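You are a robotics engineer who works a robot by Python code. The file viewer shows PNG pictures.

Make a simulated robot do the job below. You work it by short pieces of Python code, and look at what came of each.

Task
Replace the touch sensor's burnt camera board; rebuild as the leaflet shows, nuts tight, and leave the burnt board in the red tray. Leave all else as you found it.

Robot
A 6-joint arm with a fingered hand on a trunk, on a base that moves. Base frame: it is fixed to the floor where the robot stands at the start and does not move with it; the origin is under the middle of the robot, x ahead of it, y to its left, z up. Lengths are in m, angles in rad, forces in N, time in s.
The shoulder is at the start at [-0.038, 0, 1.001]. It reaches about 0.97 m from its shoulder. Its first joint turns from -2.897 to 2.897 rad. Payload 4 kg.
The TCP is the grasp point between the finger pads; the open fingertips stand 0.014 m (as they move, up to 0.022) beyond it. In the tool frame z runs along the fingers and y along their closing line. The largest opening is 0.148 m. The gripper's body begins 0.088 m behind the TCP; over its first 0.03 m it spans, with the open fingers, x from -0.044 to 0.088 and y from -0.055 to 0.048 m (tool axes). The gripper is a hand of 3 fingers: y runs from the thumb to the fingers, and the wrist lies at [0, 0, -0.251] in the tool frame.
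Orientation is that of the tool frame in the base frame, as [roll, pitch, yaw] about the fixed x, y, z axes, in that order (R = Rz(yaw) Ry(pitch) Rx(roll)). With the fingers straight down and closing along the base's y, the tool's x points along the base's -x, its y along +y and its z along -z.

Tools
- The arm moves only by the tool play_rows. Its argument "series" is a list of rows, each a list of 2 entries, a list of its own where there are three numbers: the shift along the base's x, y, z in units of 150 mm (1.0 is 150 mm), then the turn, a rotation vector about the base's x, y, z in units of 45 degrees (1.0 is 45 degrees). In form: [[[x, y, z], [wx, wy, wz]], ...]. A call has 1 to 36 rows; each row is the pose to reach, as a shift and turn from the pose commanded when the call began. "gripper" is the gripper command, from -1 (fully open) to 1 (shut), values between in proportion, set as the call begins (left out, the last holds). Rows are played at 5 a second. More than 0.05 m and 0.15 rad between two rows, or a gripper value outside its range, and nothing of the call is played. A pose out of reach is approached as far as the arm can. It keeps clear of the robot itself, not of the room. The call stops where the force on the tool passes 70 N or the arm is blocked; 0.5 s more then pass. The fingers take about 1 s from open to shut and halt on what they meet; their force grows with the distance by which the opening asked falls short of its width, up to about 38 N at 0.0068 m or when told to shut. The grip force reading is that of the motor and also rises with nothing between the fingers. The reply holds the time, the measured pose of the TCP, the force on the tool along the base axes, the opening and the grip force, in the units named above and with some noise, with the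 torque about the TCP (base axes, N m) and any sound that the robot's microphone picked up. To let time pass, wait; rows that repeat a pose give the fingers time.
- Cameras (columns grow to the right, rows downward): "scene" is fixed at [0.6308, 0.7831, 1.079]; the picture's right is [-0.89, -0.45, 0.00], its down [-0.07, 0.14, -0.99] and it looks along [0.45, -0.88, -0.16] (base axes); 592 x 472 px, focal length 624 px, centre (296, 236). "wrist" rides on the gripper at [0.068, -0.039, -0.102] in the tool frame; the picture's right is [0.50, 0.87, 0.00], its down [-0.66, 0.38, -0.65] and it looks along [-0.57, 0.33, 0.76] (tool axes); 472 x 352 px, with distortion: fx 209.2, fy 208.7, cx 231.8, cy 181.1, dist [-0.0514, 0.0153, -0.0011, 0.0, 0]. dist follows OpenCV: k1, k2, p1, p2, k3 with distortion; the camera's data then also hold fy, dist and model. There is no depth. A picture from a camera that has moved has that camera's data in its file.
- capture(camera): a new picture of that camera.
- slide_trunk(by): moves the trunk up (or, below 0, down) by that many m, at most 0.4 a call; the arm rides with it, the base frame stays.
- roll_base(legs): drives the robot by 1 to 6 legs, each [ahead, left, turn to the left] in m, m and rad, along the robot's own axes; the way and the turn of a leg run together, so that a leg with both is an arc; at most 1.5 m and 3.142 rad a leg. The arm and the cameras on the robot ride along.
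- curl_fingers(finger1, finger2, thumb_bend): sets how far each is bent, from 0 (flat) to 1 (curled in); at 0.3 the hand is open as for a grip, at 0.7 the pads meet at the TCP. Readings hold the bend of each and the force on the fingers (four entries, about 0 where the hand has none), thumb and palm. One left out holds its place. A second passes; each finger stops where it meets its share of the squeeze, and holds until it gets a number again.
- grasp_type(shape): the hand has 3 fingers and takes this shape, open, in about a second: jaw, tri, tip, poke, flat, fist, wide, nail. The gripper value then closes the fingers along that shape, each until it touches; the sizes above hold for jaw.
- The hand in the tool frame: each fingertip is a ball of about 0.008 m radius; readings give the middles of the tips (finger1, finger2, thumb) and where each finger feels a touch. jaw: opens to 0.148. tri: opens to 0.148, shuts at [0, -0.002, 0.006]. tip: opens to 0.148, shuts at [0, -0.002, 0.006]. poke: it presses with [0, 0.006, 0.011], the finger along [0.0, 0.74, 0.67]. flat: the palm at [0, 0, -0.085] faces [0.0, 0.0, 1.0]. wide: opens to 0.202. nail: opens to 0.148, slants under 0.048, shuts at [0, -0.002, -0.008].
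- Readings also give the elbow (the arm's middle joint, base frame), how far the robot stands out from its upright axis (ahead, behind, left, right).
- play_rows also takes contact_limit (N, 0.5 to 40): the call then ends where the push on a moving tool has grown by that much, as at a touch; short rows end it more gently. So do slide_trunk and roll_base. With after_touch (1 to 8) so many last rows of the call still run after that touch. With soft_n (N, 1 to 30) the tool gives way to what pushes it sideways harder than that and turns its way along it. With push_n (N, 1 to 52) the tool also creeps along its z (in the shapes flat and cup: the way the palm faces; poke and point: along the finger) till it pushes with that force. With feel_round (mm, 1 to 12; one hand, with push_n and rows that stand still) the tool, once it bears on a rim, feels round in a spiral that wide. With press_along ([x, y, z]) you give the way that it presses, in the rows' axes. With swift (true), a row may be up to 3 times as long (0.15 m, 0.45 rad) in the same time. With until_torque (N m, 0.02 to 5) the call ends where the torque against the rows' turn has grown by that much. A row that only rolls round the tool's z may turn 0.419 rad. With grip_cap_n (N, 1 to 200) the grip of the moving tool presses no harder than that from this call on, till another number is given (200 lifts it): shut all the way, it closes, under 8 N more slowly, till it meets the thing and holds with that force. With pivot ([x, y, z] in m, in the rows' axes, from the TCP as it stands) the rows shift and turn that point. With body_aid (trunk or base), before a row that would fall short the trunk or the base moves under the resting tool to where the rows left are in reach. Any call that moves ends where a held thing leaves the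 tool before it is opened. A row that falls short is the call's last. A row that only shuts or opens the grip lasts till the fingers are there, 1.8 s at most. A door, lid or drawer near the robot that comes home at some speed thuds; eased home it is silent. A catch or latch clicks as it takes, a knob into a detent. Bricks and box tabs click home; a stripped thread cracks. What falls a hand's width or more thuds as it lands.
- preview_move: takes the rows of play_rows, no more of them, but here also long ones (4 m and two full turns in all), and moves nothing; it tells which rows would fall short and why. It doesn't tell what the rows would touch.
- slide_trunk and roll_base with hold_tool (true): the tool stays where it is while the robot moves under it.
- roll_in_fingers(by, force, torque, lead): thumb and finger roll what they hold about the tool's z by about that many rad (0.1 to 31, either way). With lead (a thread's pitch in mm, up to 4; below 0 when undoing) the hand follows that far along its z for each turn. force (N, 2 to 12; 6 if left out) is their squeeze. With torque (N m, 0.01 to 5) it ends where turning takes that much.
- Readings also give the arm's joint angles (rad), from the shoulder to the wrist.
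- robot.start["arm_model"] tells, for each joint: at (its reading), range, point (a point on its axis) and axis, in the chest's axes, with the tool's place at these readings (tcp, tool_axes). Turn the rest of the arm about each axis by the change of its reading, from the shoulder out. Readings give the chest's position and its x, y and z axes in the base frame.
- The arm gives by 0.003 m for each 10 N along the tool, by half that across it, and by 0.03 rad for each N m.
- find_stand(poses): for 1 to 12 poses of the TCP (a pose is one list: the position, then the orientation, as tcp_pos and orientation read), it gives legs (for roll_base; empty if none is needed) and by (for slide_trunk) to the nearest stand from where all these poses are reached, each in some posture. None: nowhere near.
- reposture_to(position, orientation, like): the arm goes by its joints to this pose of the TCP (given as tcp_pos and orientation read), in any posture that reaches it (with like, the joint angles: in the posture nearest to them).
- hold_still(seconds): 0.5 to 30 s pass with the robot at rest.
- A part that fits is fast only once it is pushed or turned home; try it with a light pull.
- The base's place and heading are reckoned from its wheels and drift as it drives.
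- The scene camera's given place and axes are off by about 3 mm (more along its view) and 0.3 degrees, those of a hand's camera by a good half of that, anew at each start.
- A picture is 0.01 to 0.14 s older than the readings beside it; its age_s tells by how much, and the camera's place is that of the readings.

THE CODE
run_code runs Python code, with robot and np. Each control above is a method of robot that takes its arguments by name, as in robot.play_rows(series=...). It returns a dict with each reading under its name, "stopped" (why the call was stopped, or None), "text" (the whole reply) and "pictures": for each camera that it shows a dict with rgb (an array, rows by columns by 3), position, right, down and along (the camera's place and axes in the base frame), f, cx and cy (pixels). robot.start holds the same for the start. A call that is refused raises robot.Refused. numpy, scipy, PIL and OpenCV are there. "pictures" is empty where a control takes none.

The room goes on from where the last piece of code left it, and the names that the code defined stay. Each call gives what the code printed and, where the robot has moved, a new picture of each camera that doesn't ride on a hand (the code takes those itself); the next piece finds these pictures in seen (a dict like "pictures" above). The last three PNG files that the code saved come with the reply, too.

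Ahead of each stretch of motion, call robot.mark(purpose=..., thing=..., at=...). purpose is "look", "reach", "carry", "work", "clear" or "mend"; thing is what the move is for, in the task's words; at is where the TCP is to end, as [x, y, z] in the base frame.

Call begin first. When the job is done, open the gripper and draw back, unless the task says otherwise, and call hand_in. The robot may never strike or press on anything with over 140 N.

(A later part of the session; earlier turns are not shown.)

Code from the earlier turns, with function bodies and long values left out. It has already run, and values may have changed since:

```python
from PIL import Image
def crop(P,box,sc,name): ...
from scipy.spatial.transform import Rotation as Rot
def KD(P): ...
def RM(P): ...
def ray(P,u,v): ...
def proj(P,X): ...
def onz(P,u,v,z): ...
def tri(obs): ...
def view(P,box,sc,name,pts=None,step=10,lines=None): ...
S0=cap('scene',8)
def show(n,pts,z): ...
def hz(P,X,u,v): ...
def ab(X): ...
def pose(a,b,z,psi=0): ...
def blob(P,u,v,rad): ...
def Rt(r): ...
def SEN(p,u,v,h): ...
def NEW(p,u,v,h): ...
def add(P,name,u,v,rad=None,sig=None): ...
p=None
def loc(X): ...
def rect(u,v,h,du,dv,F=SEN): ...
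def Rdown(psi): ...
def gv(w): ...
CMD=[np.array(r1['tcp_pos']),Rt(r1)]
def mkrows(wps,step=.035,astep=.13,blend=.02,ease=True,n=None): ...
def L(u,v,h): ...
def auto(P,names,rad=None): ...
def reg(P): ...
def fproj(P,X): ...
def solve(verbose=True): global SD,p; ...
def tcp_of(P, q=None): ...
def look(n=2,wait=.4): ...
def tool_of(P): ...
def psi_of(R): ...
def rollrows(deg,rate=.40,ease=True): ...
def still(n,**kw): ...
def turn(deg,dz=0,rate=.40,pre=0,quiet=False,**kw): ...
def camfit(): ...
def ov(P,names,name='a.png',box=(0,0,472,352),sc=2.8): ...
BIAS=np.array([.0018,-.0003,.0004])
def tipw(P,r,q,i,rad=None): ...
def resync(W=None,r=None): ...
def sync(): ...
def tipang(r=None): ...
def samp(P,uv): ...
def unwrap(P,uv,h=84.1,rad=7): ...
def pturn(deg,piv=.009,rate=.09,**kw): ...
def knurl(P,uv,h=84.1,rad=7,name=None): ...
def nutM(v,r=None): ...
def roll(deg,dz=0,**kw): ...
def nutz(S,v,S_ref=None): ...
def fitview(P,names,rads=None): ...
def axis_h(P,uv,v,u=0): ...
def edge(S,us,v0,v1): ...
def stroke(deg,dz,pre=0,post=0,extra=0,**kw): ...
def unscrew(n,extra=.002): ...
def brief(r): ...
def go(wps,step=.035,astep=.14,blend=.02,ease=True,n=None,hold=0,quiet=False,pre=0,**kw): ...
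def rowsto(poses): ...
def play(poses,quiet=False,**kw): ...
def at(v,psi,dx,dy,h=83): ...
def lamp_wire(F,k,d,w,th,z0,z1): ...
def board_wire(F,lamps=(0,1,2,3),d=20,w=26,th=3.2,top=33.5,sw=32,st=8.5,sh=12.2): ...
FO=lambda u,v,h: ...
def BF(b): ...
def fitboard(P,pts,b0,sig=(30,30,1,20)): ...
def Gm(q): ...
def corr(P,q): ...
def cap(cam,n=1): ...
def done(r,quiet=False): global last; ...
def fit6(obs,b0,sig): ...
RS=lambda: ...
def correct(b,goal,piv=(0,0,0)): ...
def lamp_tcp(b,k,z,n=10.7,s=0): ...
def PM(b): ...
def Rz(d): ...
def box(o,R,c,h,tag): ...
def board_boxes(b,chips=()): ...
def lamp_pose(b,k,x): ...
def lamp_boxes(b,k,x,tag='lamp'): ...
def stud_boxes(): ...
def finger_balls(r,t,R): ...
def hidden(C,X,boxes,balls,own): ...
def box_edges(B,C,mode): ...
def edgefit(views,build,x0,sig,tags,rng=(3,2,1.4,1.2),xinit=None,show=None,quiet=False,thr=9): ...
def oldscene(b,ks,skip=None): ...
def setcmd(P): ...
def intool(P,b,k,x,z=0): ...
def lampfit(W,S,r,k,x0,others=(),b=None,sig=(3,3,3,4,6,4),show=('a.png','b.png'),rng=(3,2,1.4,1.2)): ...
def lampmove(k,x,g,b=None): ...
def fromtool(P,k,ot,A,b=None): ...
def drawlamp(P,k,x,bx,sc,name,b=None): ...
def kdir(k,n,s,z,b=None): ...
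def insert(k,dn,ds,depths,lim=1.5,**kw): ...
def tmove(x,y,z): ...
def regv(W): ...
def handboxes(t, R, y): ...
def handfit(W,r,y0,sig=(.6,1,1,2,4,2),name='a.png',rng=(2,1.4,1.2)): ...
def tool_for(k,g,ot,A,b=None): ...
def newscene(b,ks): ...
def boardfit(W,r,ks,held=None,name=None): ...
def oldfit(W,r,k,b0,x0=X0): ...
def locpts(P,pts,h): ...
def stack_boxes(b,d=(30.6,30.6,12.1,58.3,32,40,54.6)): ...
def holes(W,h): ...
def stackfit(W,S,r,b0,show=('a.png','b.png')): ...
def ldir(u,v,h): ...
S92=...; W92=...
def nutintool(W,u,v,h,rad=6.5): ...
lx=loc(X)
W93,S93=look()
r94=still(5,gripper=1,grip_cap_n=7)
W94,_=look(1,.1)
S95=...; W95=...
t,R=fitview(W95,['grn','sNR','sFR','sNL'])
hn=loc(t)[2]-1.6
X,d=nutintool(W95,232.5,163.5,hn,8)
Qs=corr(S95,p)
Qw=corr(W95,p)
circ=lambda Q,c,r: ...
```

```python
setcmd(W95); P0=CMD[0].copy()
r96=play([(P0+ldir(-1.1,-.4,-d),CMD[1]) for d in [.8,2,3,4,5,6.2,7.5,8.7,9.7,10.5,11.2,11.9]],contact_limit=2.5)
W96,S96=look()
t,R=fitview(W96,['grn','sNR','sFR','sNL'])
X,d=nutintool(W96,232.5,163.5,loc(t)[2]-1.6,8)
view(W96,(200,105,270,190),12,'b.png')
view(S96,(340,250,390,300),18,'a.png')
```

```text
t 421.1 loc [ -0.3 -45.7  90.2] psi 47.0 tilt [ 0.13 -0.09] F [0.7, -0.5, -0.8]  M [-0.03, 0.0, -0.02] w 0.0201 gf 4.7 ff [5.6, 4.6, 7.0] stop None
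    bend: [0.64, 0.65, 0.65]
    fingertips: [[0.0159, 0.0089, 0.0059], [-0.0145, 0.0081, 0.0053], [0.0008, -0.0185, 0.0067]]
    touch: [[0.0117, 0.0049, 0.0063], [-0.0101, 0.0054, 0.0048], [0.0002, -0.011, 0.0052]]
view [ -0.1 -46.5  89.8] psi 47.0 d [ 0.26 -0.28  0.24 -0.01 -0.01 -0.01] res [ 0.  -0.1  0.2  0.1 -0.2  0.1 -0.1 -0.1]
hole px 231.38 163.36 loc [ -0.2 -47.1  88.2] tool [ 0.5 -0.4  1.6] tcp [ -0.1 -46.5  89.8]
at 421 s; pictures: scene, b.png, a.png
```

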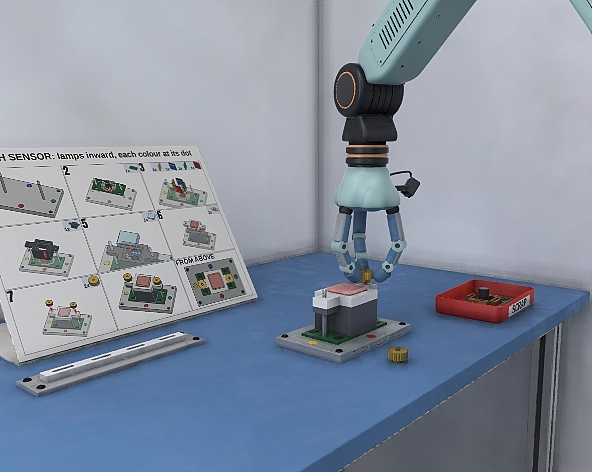

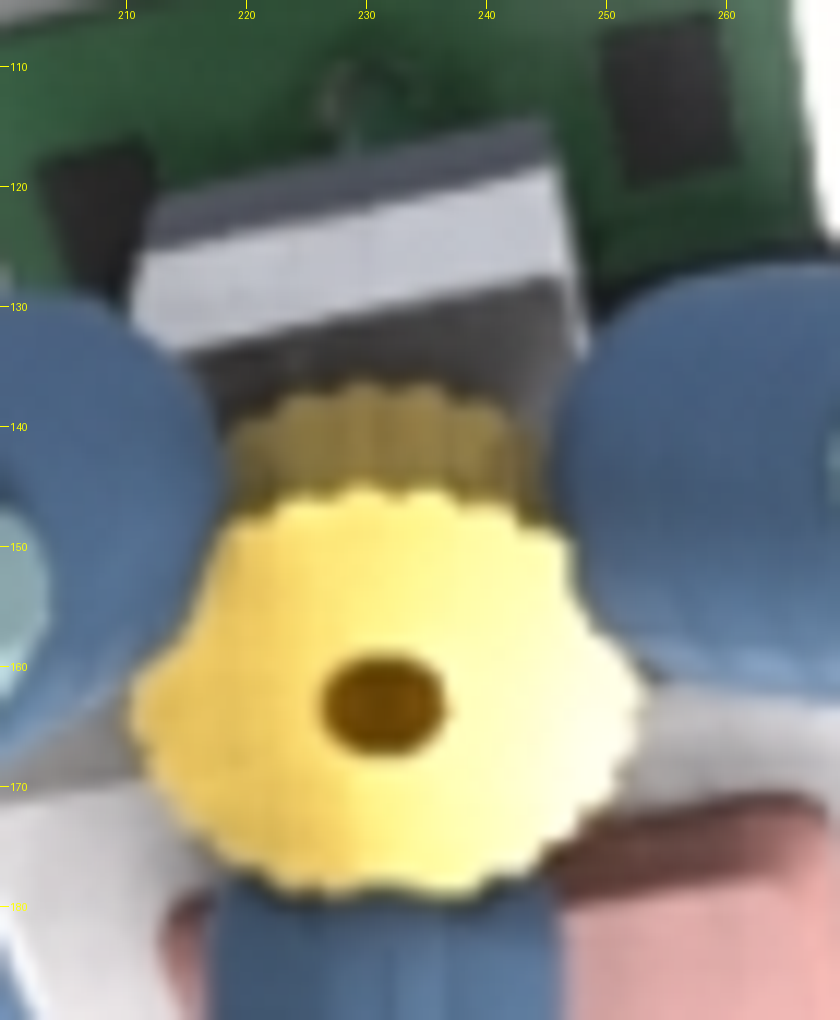

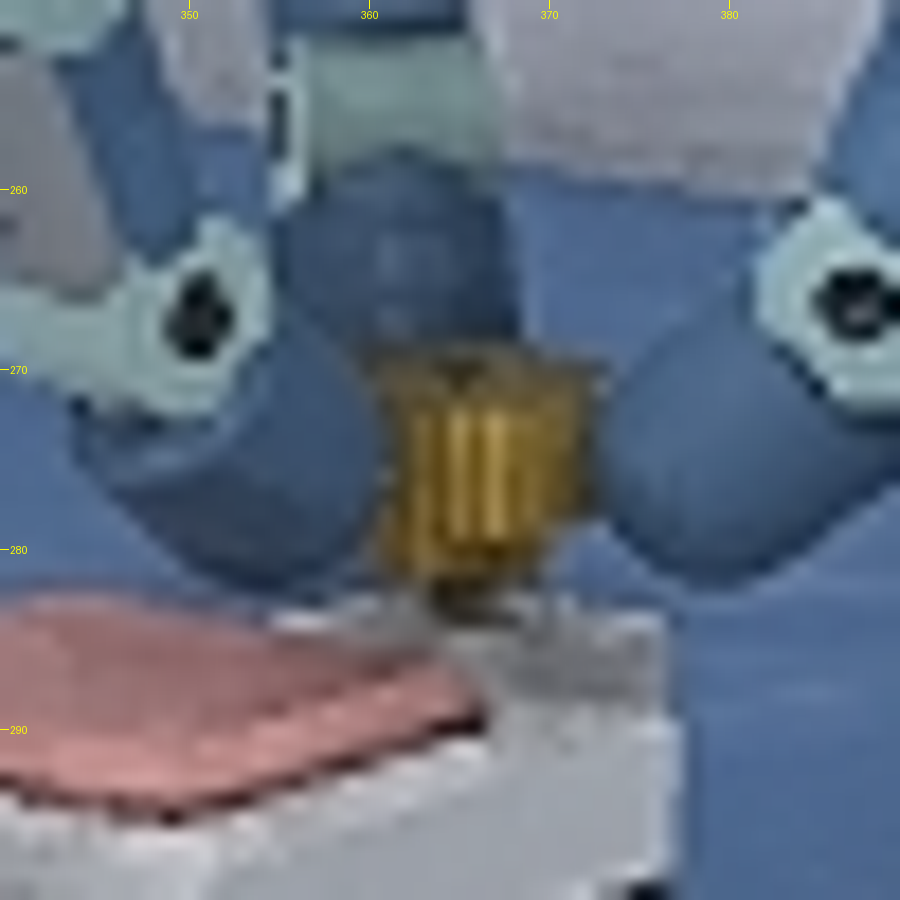

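```python
def stroke2(deg,sh=(0,0,0),dz=0,pre=0,post=0,rate=.40,**kw):
    A=rollrows(deg,rate); f=A/A[-1]; d=ldir(*sh); n=len(A)
    rows=[[list(d*min(1,(i+1)/2)/.15),[0,0,0]] for i in range(pre)]
    rows+=[[list((d*min(1,(pre+i+1)/2)+[0,0,dz/1000*ff])/.15),[0,0,a/(np.pi/4)]] for i,(a,ff) in enumerate(zip(A,f))]; rows+=[rows[-1]]*post
    r=robot.play_rows(series=rows,**kw); done(r,True)
    if r['stopped'] or 'push_n' in kw: sync()
    else: CMD[0]=CMD[0]+d+[0,0,dz/1000]; CMD[1]=Rot.from_rotvec([0,0,np.radians(deg)]).as_matrix()@CMD[1]
    print('t',r['t'],'loc',loc(r['tcp_pos']+BIAS).round(1),'psi %.0f'%psi_of(Rt(r)),'F',r.get('mean force',r['contact_force']),'Mz',r['moment'][2],'w',r['gripper_width'],'gf',r['gripper_force'],'ff',r['finger forces'][:4],'tipz',[x[2] for x in r['fingertips']],tipang(r),'q6',r['joint angles'][-1],r['stopped'],[l for l in r['text'].split('\n') if 'sound' in l or 'heard' in l])
    return r
robot.mark(purpose='work',thing='right nut',at=[float(a) for a in L(0,-48,85)])
r97=stroke2(-320,sh=(0,-.9,-.8),push_n=2,until_torque=.15)
print(r97['text'])
W97,S97=look()
view(W97,(0,0,472,352),2,'b.png',step=0)
view(S97,(340,250,390,300),18,'a.png')
```

```text
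t 425.0 loc [  0.6 -48.   87.3] psi 87 F [-0.4, -0.8, 2.8] Mz 0.03 w 0.0205 gf 6.9 ff [6.5, 4.8, 0.1, 0.0] tipz [0.0059, 0.005, 0.006] (array([-1.,  2., -1.]), array([18.2, 18.4, 16.5])) q6 2.826 None []
t: 425.0
tcp_pos: [0.9504, -0.0467, 0.8879]
orientation: [3.141, 0.001, -1.87]
contact_force: [-0.4, -0.8, 2.8]
moment: [-0.03, -0.01, 0.03]
gripper_width: 0.0205
gripper_force: 6.9
shape: tip
bend: [0.64, 0.65, 0.65]
finger forces: [6.5, 4.8, 0.1, 0.0, 7.4, 0.0]
fingertips: [[0.0159, 0.0089, 0.0059], [-0.0162, 0.0087, 0.005], [-0.0003, -0.0165, 0.006]]
touch: [[0.012, 0.005, 0.0059], [-0.01, 0.0077, 0.005], [0.0008, -0.0127, 0.0061]]
joint angles: [0.539, 0.295, 0.0, 1.756, 0.126, 0.923, 2.826]
elbow: [0.7063, 0.1234, 1.3205]
joints allow a turn about the tool's z of: [0.175, -5.76]
trunk travel left (down, up): [-0.15, 0.167]
robot x, y, heading: [0.5525, 0.1976, -0.013]
stands out: [0.462, 0.316, 0.33, 0.346]
chest position: [0.4856, 0.1987, 1.0074]
chest axes: [[0.9806, -0.0084, -0.1959], [0.0086, 1.0, -0.0001], [0.1959, -0.0016, 0.9806]]
at 425 s; pictures: scene, b.png, a.png
```

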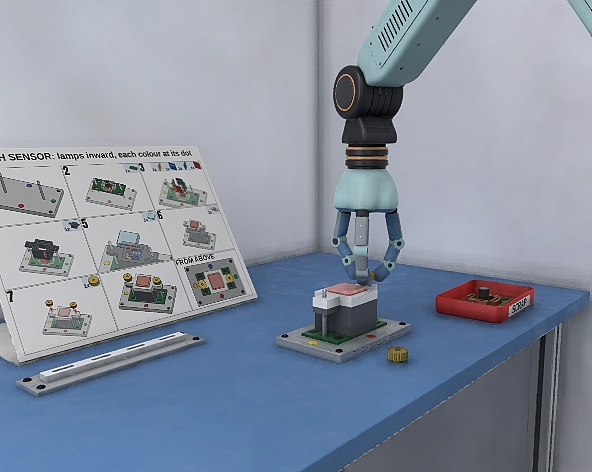

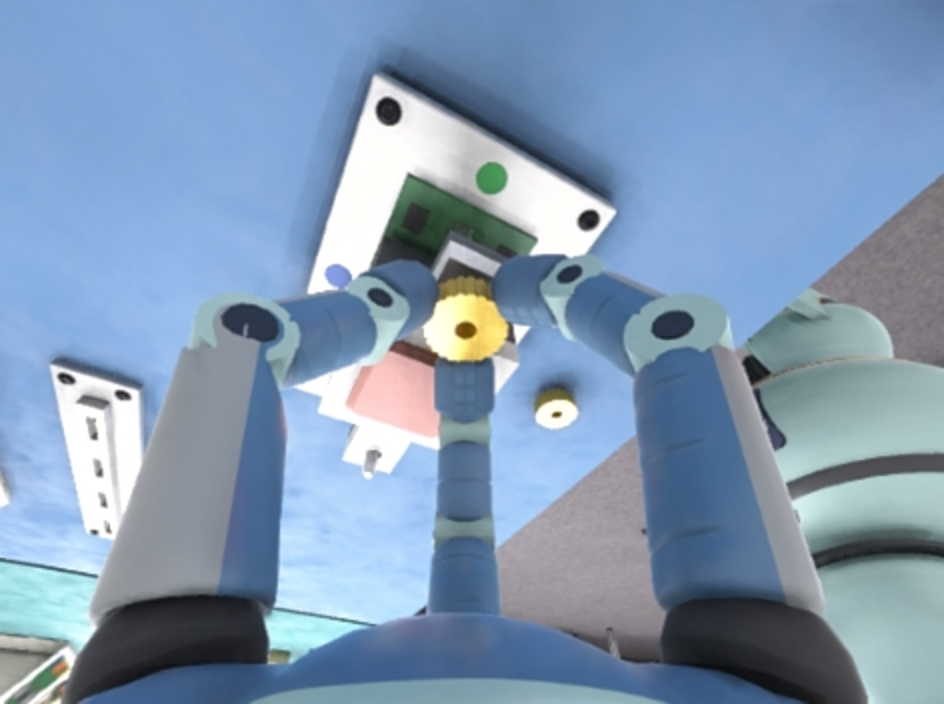

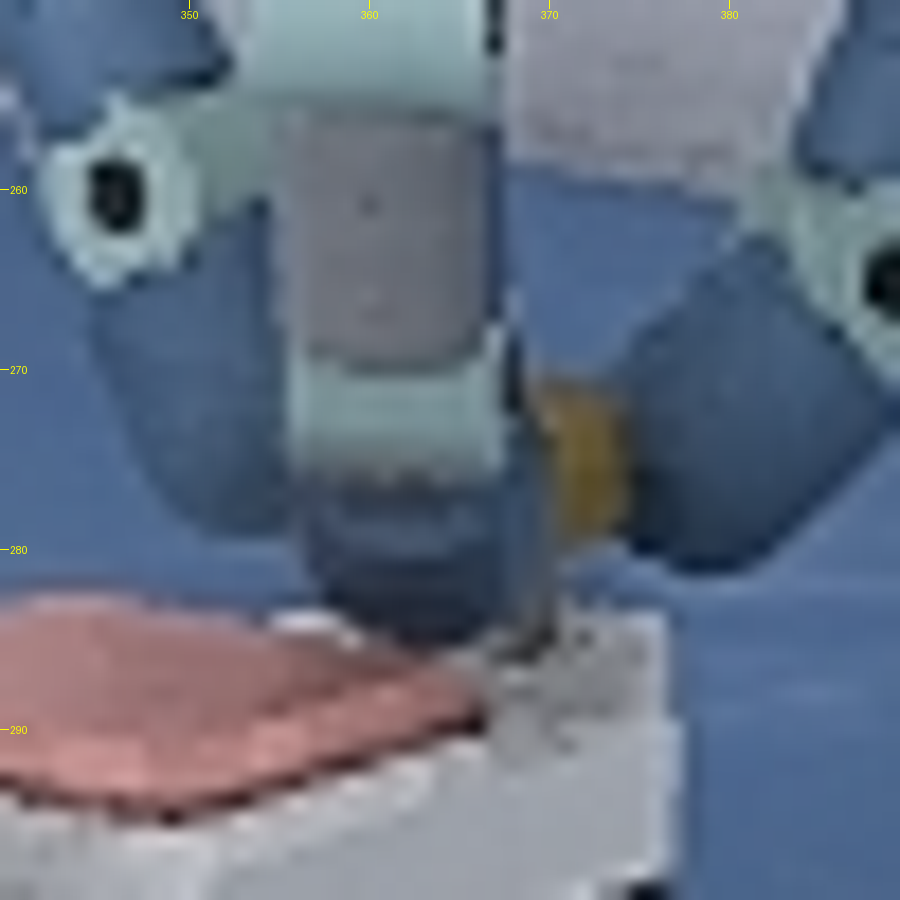

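```python
def nuth(W,v,names,uv=(232.5,165)):
    t,R=fitview(W,names); a=blob(W,uv[0],uv[1],8); h,e=axis_h(W,np.array(a),v); print('nut top h %.2f'%h,'res',e.round(2),'px',a,'tcp-nut %.1f'%(loc(t)[2]-h)); return h
nuth(W96,-48,['grn','sNR','sFR','sNL'])
nuth(W97,-48,['grn','sNR','sFR'])
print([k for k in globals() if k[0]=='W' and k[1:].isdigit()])
for k in ('W20','W21','W22','W23','W24','W25'):
    if k in globals(): print(k,loc(tool_of(globals()[k])[0]).round(1),psi_of(tool_of(globals()[k])[1]))
```

```text
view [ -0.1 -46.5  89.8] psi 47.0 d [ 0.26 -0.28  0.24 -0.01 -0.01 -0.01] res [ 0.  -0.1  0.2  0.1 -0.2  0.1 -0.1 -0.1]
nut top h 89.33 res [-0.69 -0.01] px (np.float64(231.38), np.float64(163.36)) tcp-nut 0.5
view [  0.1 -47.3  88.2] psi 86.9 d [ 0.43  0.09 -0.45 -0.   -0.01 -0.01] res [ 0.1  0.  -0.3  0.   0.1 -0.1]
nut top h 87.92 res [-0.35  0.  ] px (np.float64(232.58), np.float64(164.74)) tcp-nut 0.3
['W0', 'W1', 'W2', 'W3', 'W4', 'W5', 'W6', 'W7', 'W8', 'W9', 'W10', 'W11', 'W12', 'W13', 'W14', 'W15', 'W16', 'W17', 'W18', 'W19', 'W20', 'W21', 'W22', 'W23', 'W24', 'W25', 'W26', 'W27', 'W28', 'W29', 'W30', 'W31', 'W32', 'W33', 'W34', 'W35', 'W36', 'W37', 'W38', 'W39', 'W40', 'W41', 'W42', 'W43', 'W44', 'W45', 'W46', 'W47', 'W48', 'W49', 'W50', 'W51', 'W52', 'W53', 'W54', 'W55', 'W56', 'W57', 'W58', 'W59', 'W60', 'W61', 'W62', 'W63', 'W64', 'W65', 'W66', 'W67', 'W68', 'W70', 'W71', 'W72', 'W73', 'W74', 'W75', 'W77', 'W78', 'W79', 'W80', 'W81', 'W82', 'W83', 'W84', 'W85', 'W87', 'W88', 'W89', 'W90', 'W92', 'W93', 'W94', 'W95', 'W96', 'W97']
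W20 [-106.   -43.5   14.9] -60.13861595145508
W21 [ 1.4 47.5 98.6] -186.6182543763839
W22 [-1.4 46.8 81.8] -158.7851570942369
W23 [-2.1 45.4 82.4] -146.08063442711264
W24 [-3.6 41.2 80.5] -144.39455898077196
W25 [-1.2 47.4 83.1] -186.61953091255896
at 425 s; pictures: none, as the robot has not moved
```

```python
setcmd(W97); CMD[1]=Rdown(-273)
def axis_shift(v,h):
    l=loc(CMD[0]); return (0-l[0],v-l[1],h-l[2])
r=stroke2(320,sh=axis_shift(-48,88.4),pre=2,gripper=gv(.032))
Wa,_=look(1,.1); nuth(Wa,-48,['grn','sNR','sFR','sNL'])
r=stroke2(-320,dz=-1.1,pre=4,gripper=1,grip_cap_n=7,until_torque=.15)
W98,S98=look(); nuth(W98,-48,['grn','sNR','sFR'])
view(W98,(170,100,300,220),7,'b.png')
```

```text
t 429.8 loc [  1.1 -47.5  87.3] psi 47 F [0.3, 0.3, -0.2] Mz 0.01 w 0.0304 gf 0.1 ff [0.0, 0.1, 0.0, 0.1] tipz [0.0058, 0.0058, 0.0065] (array([-0., -0.,  1.]), array([24. , 24.3, 22.3])) q6 -2.768 None []
view [ -0.  -48.1  86.6] psi 47.0 d [ 0.1   0.97  0.4   0.01 -0.   -0.01] res [ 0.1 -0.   0.2  0.1 -0.2  0.1 -0.2 -0.1]
nut top h 86.96 res [-0.02 -0.  ] px (np.float64(231.53), np.float64(166.35)) tcp-nut -0.3
t 434.6 loc [  0.4 -47.6  86.1] psi 87 F [-0.8, 0.5, 0.1] Mz 0.0 w 0.02 gf 7.1 ff [5.7, 6.6, 0.0, 0.0] tipz [0.0049, 0.0057, 0.0057] (array([ 1.,  0., -2.]), array([18. , 18.2, 16.5])) q6 2.815 None []
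view [ -0.2 -48.2  86. ] psi 87.1 d [ 1.   -0.19  0.05 -0.   -0.02 -0.  ] res [ 0.1 -0.1 -0.1  0.  -0.2  0. ]
nut top h 86.53 res [-0.26 -0.  ] px (np.float64(231.37), np.float64(166.43)) tcp-nut -0.5
at 435 s; pictures: scene, b.png
```

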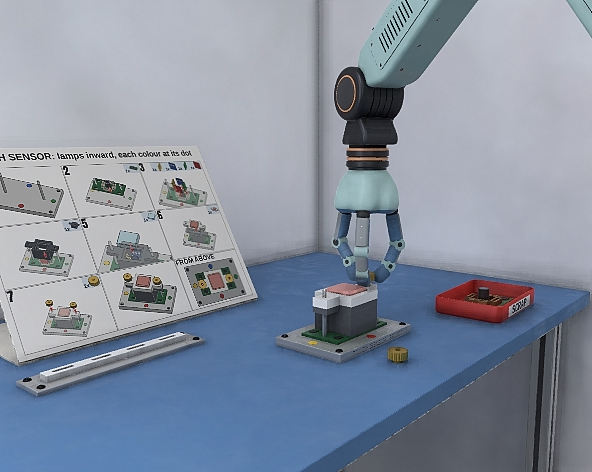

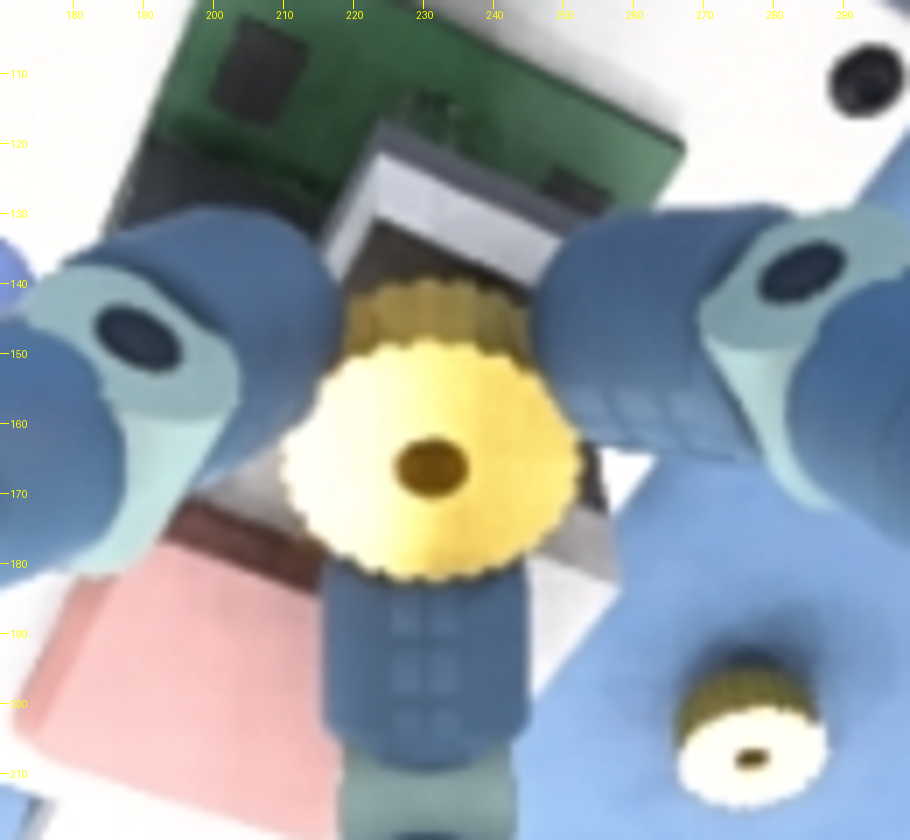

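```python
setcmd(W98); CMD[1]=Rdown(-273)
hs=[86.8,86.0,85.6]
for i in range(2):
    r=stroke2(320,sh=axis_shift(-48,hs[i]),pre=2,gripper=gv(.032))
    r=stroke2(-320,dz=-.8,pre=4,gripper=1,grip_cap_n=7,until_torque=.08)
    if r['stopped']: break
    W99,S99=look(1,.1); h=nuth(W99,-48,['grn','sNR','sFR']); setcmd(W99); CMD[1]=Rdown(-273)
W99,S99=look()
view(W99,(0,0,472,352),2,'b.png',step=0)
view(S99,(340,250,390,300),18,'a.png')
```

```text
t 439.4 loc [  1.  -47.2  85.1] psi 47 F [0.0, -0.2, -0.3] Mz 0.01 w 0.031 gf 0.1 ff [0.1, 0.0, 0.0, 0.0] tipz [0.0061, 0.0055, 0.006] (array([ 0., -0.,  0.]), array([24. , 24.3, 23.9])) q6 -2.768 None []
t 444.6 loc [  0.3 -48.4  85.6] psi 87 F [-0.7, 0.9, -0.3] Mz -0.01 w 0.0197 gf 6.9 ff [5.5, 6.2, 0.0, 0.1] tipz [0.0066, 0.0061, 0.0055] (array([-2.,  1.,  0.]), array([18.9, 17.2, 18. ])) q6 2.826 None []
view [ -0.7 -47.1  85.3] psi 86.9 d [-0.77 -0.3   0.16 -0.01  0.01  0.01] res [ 0.2 -0.   0.1 -0.1 -0.1  0.1]
nut top h 85.67 res [-0.03  0.  ] px (np.float64(231.21), np.float64(164.7)) tcp-nut -0.4
t 449.5 loc [  0.7 -48.7  87. ] psi 47 F [-0.1, 0.0, -0.1] Mz 0.02 w 0.0304 gf 0.0 ff [0.1, 0.0, 0.0, 0.0] tipz [0.0049, 0.0059, 0.0057] (array([ 0.,  0., -1.]), array([24.2, 23.6, 24.2])) q6 -2.772 None []
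t 454.7 loc [  0.6 -48.   85.4] psi 87 F [-1.0, 1.1, -0.5] Mz 0.04 w 0.0193 gf 7.0 ff [5.6, 6.4, 0.0, 0.0] tipz [0.0054, 0.0057, 0.0057] (array([ 3., -2.,  0.]), array([17.8, 18. , 18.1])) q6 2.822 None []
view [ -0.2 -48.1  85.8] psi 87.0 d [ 0.06 -0.51 -0.58 -0.01 -0.   -0.01] res [ 0.1 -0.1 -0.2  0.   0.1 -0. ]
nut top h 85.12 res [-0.32  0.  ] px (np.float64(231.41), np.float64(165.08)) tcp-nut 0.7
at 455 s; pictures: scene, b.png, a.png
```

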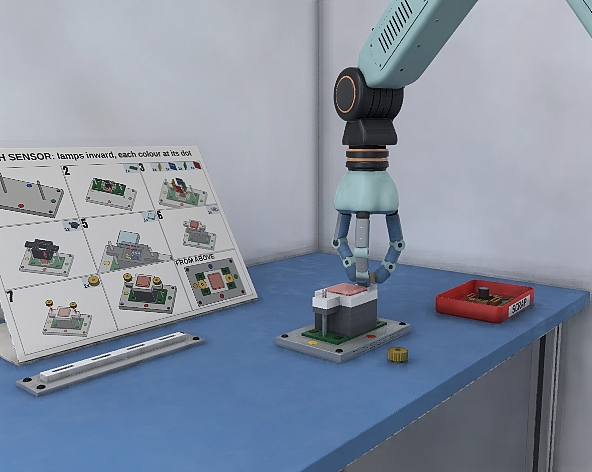

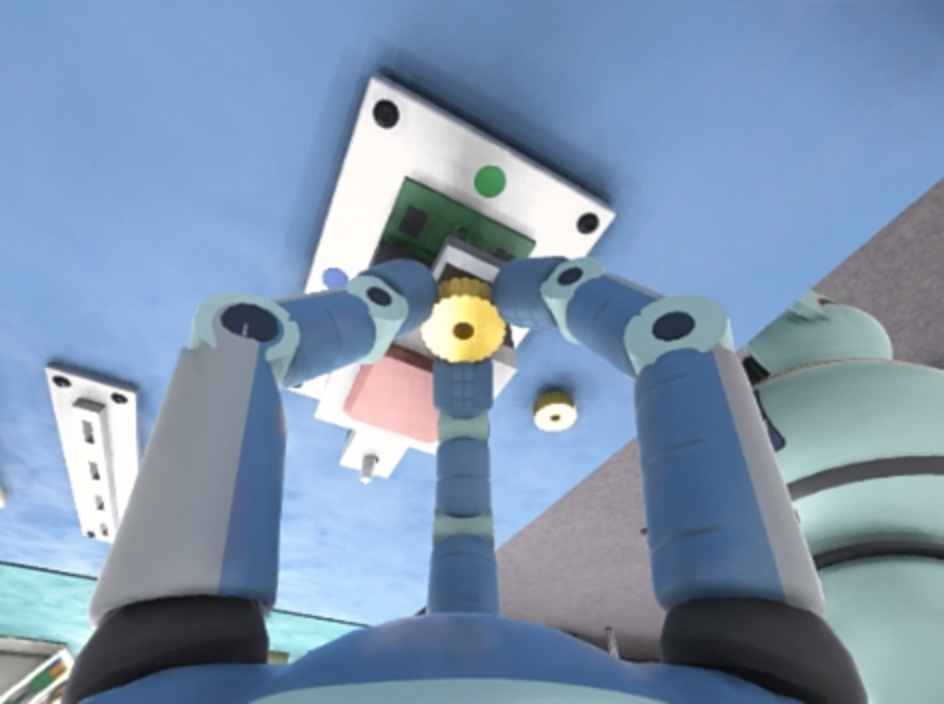

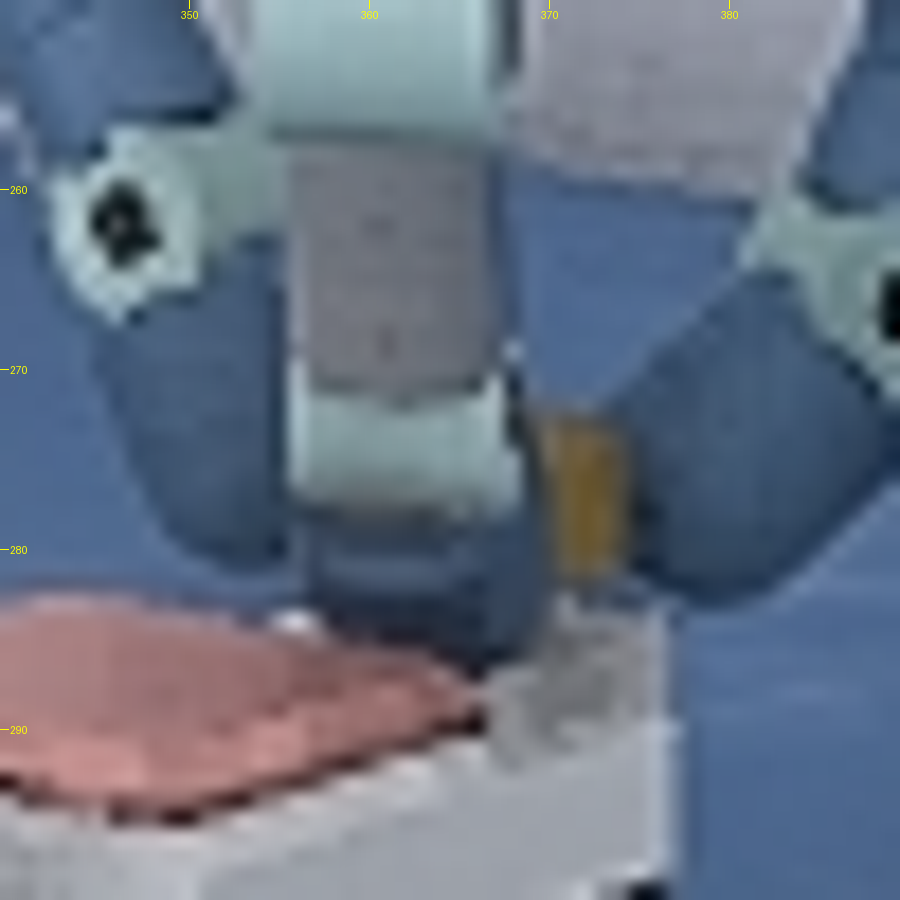

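```python
r=stroke2(320,sh=axis_shift(-48,85.2),pre=2,gripper=gv(.032))
r100=stroke2(-320,dz=-.6,pre=6,rate=.3,gripper=1,grip_cap_n=12,until_torque=.12)
print(r100['text']); print(nutM(-48))
W100,S100=look()
view(W100,(0,0,472,352),2,'b.png',step=0)
view(S100,(340,250,390,300),18,'a.png')
```

```text
t 459.5 loc [  2.2 -48.3  87. ] psi 47 F [-0.5, -0.2, -0.7] Mz -0.01 w 0.0313 gf 0.1 ff [0.0, 0.1, 0.0, 0.0] tipz [0.0061, 0.0056, 0.006] (array([-2.,  0.,  1.]), array([24.1, 24.1, 24.1])) q6 -2.765 None []
t 466.2 loc [  2.2 -48.2  85.8] psi 87 F [0.3, 0.7, -0.3] Mz 0.06 w 0.0203 gf 12.0 ff [9.1, 10.0, 0.0, 0.0] tipz [0.006, 0.0057, 0.0049] (array([-1.,  0., -2.]), array([18.4, 17.7, 17.6])) q6 2.82 None []
t: 466.2
tcp_pos: [0.9519, -0.0473, 0.8864]
orientation: [3.139, -0.001, -1.867]
contact_force: [0.3, 0.7, -0.3]
moment: [0.0, 0.0, 0.06]
gripper_width: 0.0203
gripper_force: 12.0
shape: tip
bend: [0.64, 0.65, 0.65]
finger forces: [9.1, 10.0, 0.0, 0.0, 8.8, 0.0]
fingertips: [[0.016, 0.009, 0.006], [-0.0153, 0.0088, 0.0057], [-0.0006, -0.0176, 0.0049]]
touch: [[0.0122, 0.0063, 0.0059], [-0.0103, 0.0065, 0.006], [-0.0007, -0.0114, 0.0052]]
joint angles: [0.541, 0.3, 0.0, 1.756, 0.126, 0.92, 2.82]
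elbow: [0.7054, 0.1241, 1.3167]
joints allow a turn about the tool's z of: [0.175, -5.76]
trunk travel left (down, up): [-0.15, 0.167]
robot x, y, heading: [0.5525, 0.1976, -0.013]
stands out: [0.462, 0.316, 0.329, 0.347]
chest position: [0.4858, 0.1986, 1.0074]
chest axes: [[0.9806, -0.0084, -0.196], [0.0086, 1.0, 0.0], [0.196, -0.0017, 0.9806]]
(0.062, array([-0.8, -0.1,  0.3]), array([-0.1,  2.2,  5.9]))
at 466 s; pictures: scene, b.png, a.png
```

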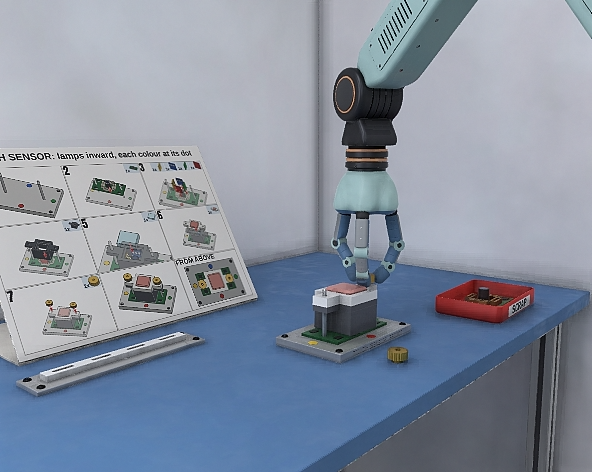

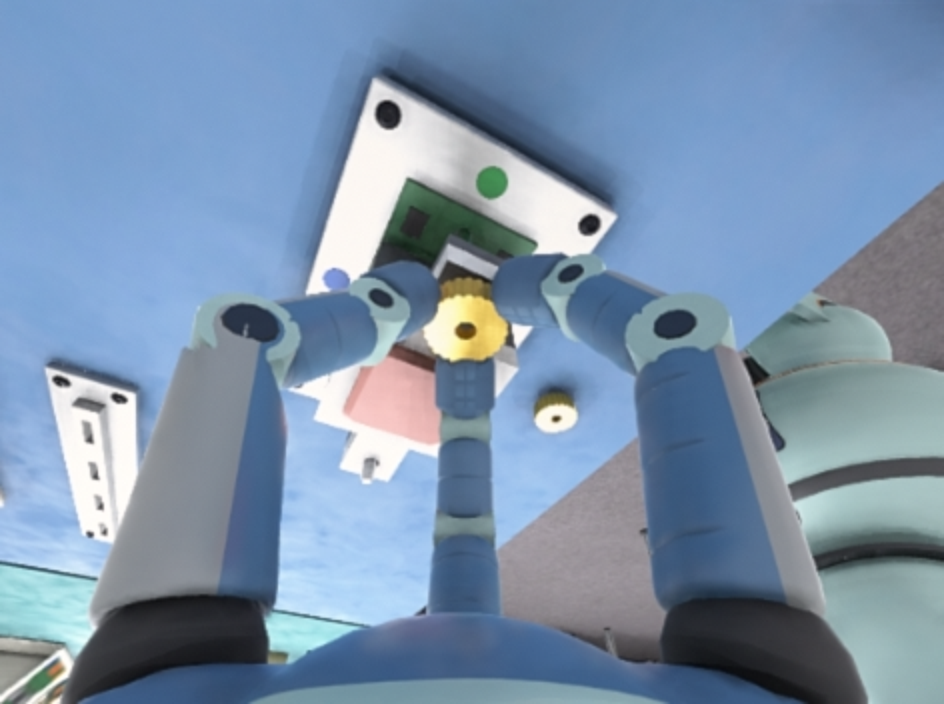

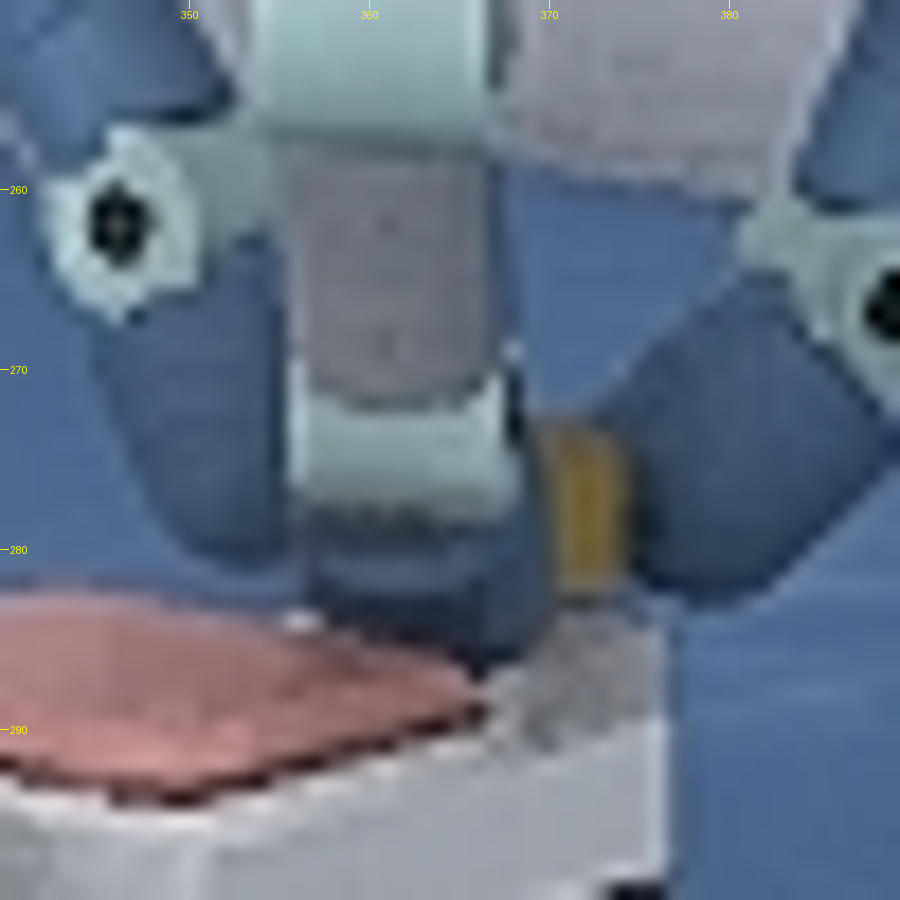

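```python
S100b=cap('scene',4)
ims=[]
for S in (S92,S99,S100b):
    ims.append(np.array(Image.fromarray(S['rgb']).crop((305,278,385,345)).resize((800,670),Image.BICUBIC)))
Image.fromarray(np.vstack([np.hstack([ims[0],ims[2]])])).save('a.png')
d=np.clip(128+3*(S100b['rgb'].astype(int)-S92['rgb'].astype(int)),0,255).astype(np.uint8)
view(d,(295,270,395,350),10,'b.png')
d=np.clip(128+3*(S99['rgb'].astype(int)-S92['rgb'].astype(int)),0,255).astype(np.uint8)
view(d,(295,270,395,350),10,'c.png')
nuth(W100,-48,['grn','sNR','sFR'])
```

```text
view [  0.5 -47.8  84.9] psi 87.2 d [-1.19 -0.37  0.05 -0.01  0.02 -0.  ] res [ 0.2 -0.  -0.1  0.1  0.  -0.1]
nut top h 83.96 res [-0.24  0.  ] px (np.float64(232.6), np.float64(164.99)) tcp-nut 1.0
at 466 s; pictures: a.png, b.png, c.png
```

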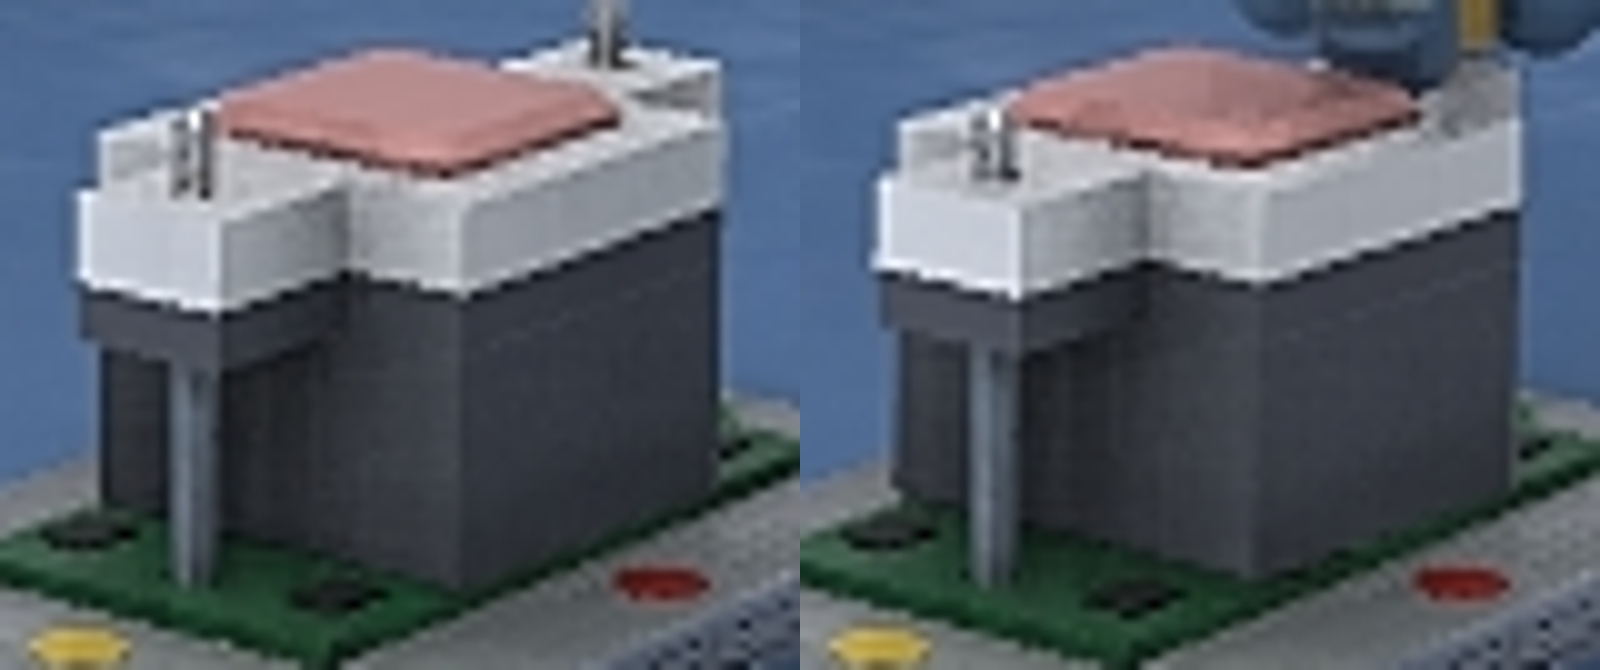

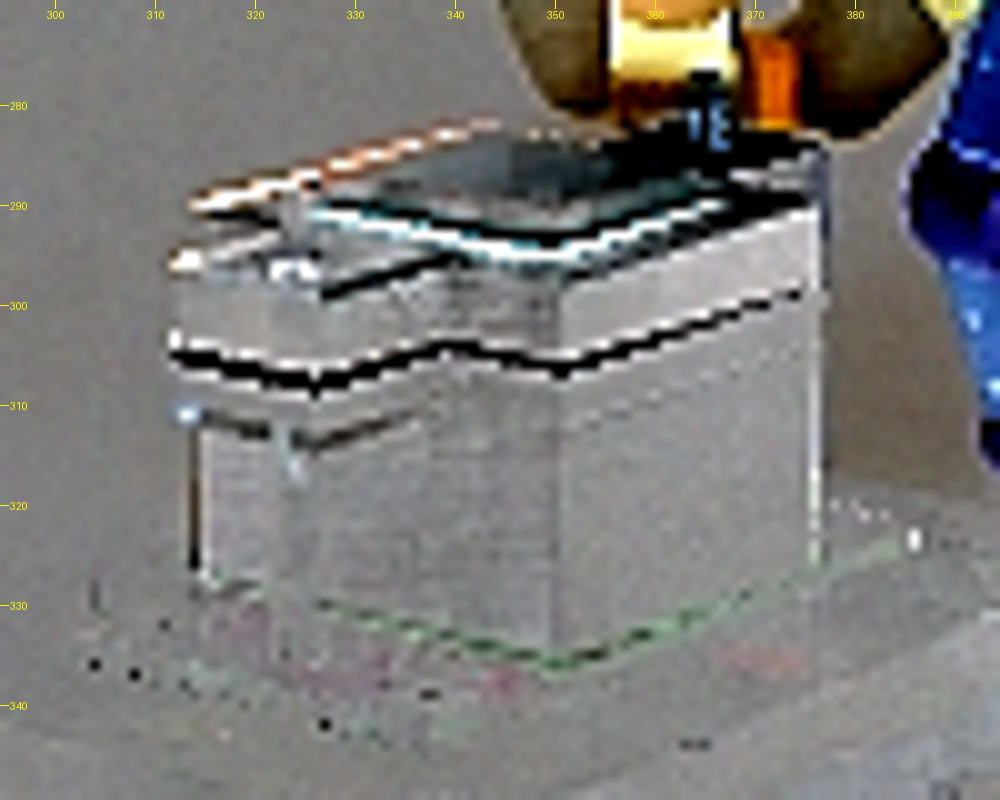

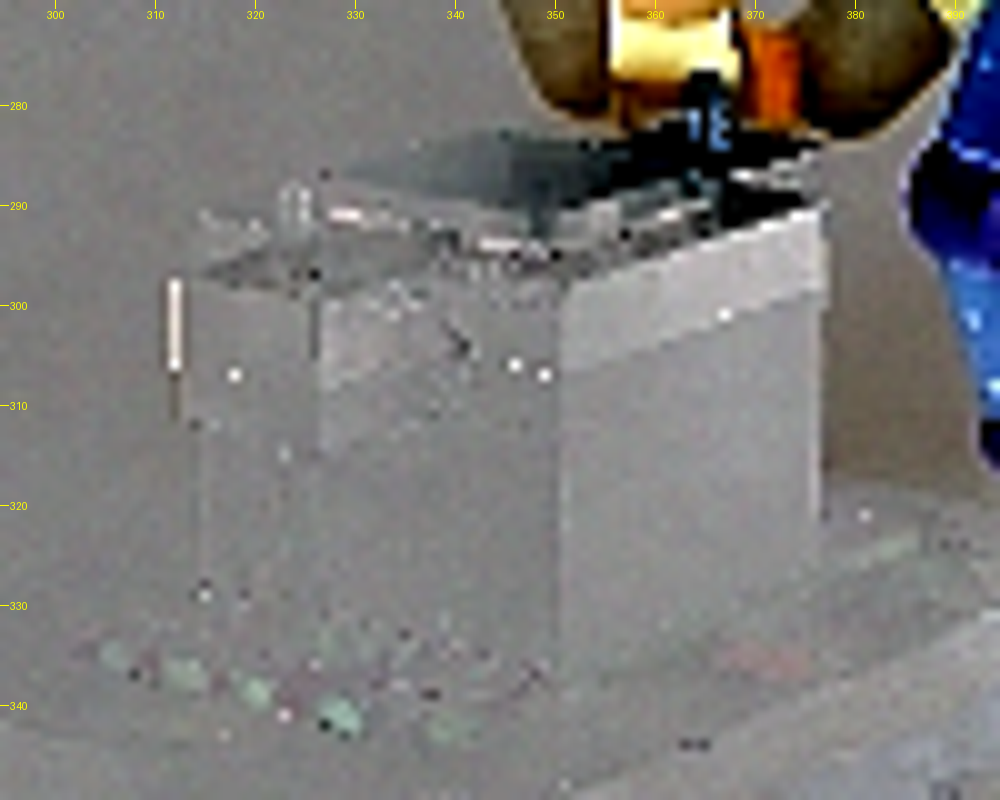

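```python
from scipy.ndimage import gaussian_filter1d
def edge_rows(S):
    """sub-pixel rows of the cap/housing seam at the left ear, the near corner and the right end"""
    g=S['rgb'].astype(float).mean(2); out=[]
    for (c0,c1,r0,r1) in ((315,324,302,311),(329,337,301,310),(353,361,300,309),(366,374,296,305)):
        v=[]
        for c in range(c0,c1):
            col=g[r0:r1+1,c]; d=np.clip(-np.diff(col),0,None); k=d.argmax(); lo=max(k-1,0); w=d[lo:k+2]
            v.append(r0+.5+(np.arange(lo,lo+len(w))*w).sum()/w.sum())
        out.append(np.mean(v))
    return np.array(out)
E0=edge_rows(S92); print('S0',(edge_rows(S0)-E0).round(2),'S99',(edge_rows(S99)-E0).round(2),'S100',(edge_rows(S100b)-E0).round(2))
setcmd(W100); CMD[1]=Rdown(-273)
robot.mark(purpose='mend',thing='right nut',at=[float(a) for a in L(0,-48,85)])
r101=stroke2(95,dz=.25,rate=.3)
W101,S101=look(3); print((edge_rows(S101)-E0).round(2))
d=np.clip(128+3*(S101['rgb'].astype(int)-S92['rgb'].astype(int)),0,255).astype(np.uint8)
view(d,(295,270,395,350),10,'b.png')
```

```text
S0 [ 0.11 -0.05 -0.2  -0.06] S99 [ 0.03 -0.01  0.01  0.  ] S100 [-1.64 -1.35 -0.97 -0.35]
t 468.0 loc [  2.3 -48.3  86.1] psi -177 F [0.6, 4.0, -0.3] Mz -0.01 w 0.0193 gf 12.2 ff [8.3, 10.2, 0.0, 0.0] tipz [0.005, 0.006, 0.0059] (array([-3.,  3.,  0.]), array([17.1, 17.9, 17.3])) q6 1.155 None []
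[-0.86 -0.68 -0.62 -0.14]
at 468 s; pictures: scene, b.png
```

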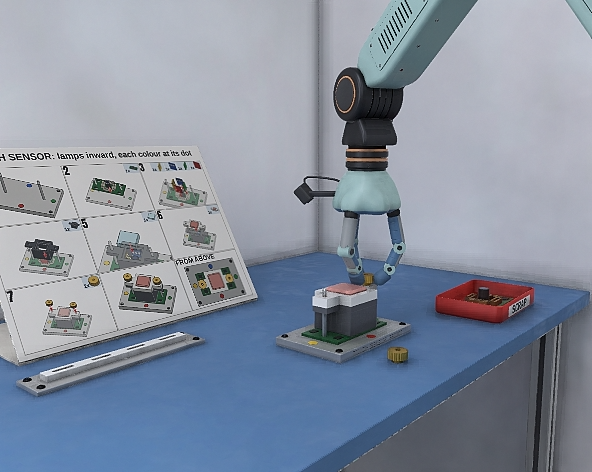

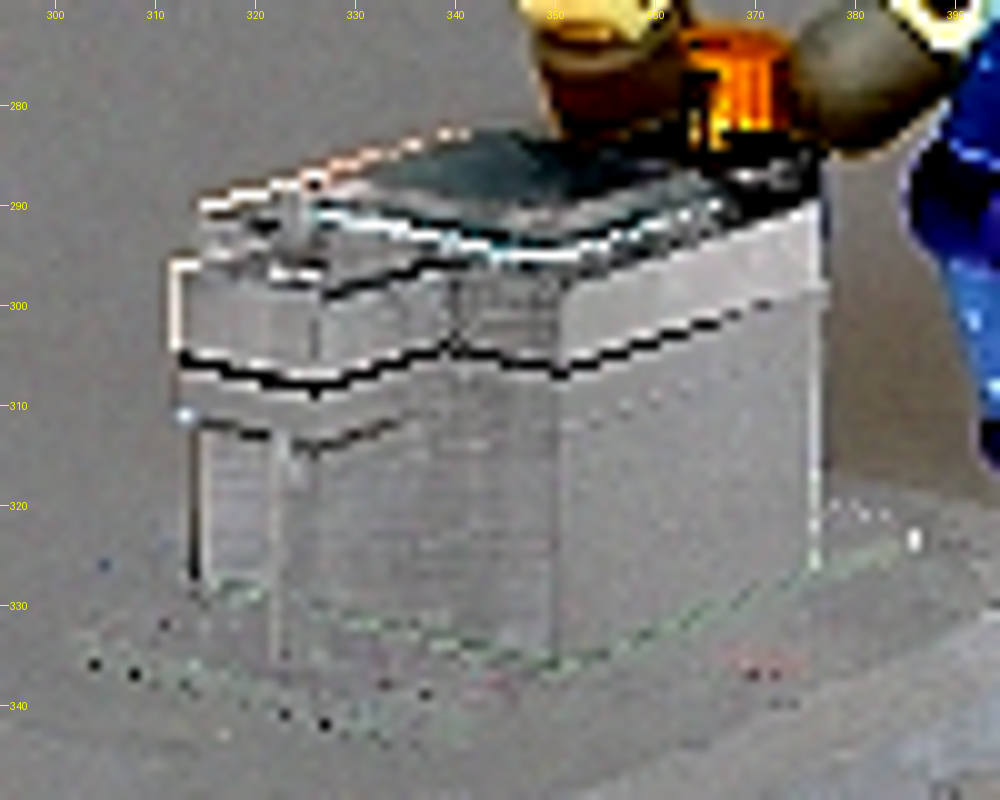

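```python
r102=stroke2(105,sh=(0,.5,0),dz=.3,rate=.3)
W102,S102=look(3); print((edge_rows(S102)-E0).round(2))
d=np.clip(128+3*(S102['rgb'].astype(int)-S92['rgb'].astype(int)),0,255).astype(np.uint8)
view(d,(295,270,395,350),10,'b.png')
view(W102,(0,0,472,352),2,'a.png',step=0)
```

```text
t 470.0 loc [  0.5 -47.9  84.8] psi -73 F [-2.4, 1.4, -0.1] Mz -0.02 w 0.0198 gf 11.8 ff [10.2, 10.4, 0.1, 0.0] tipz [0.0049, 0.0063, 0.0057] (array([-3.,  0., -1.]), array([17.2, 17.5, 17.5])) q6 -0.675 None []
[ 0.22 -0.04 -0.08 -0.06]
at 470 s; pictures: scene, b.png, a.png
```

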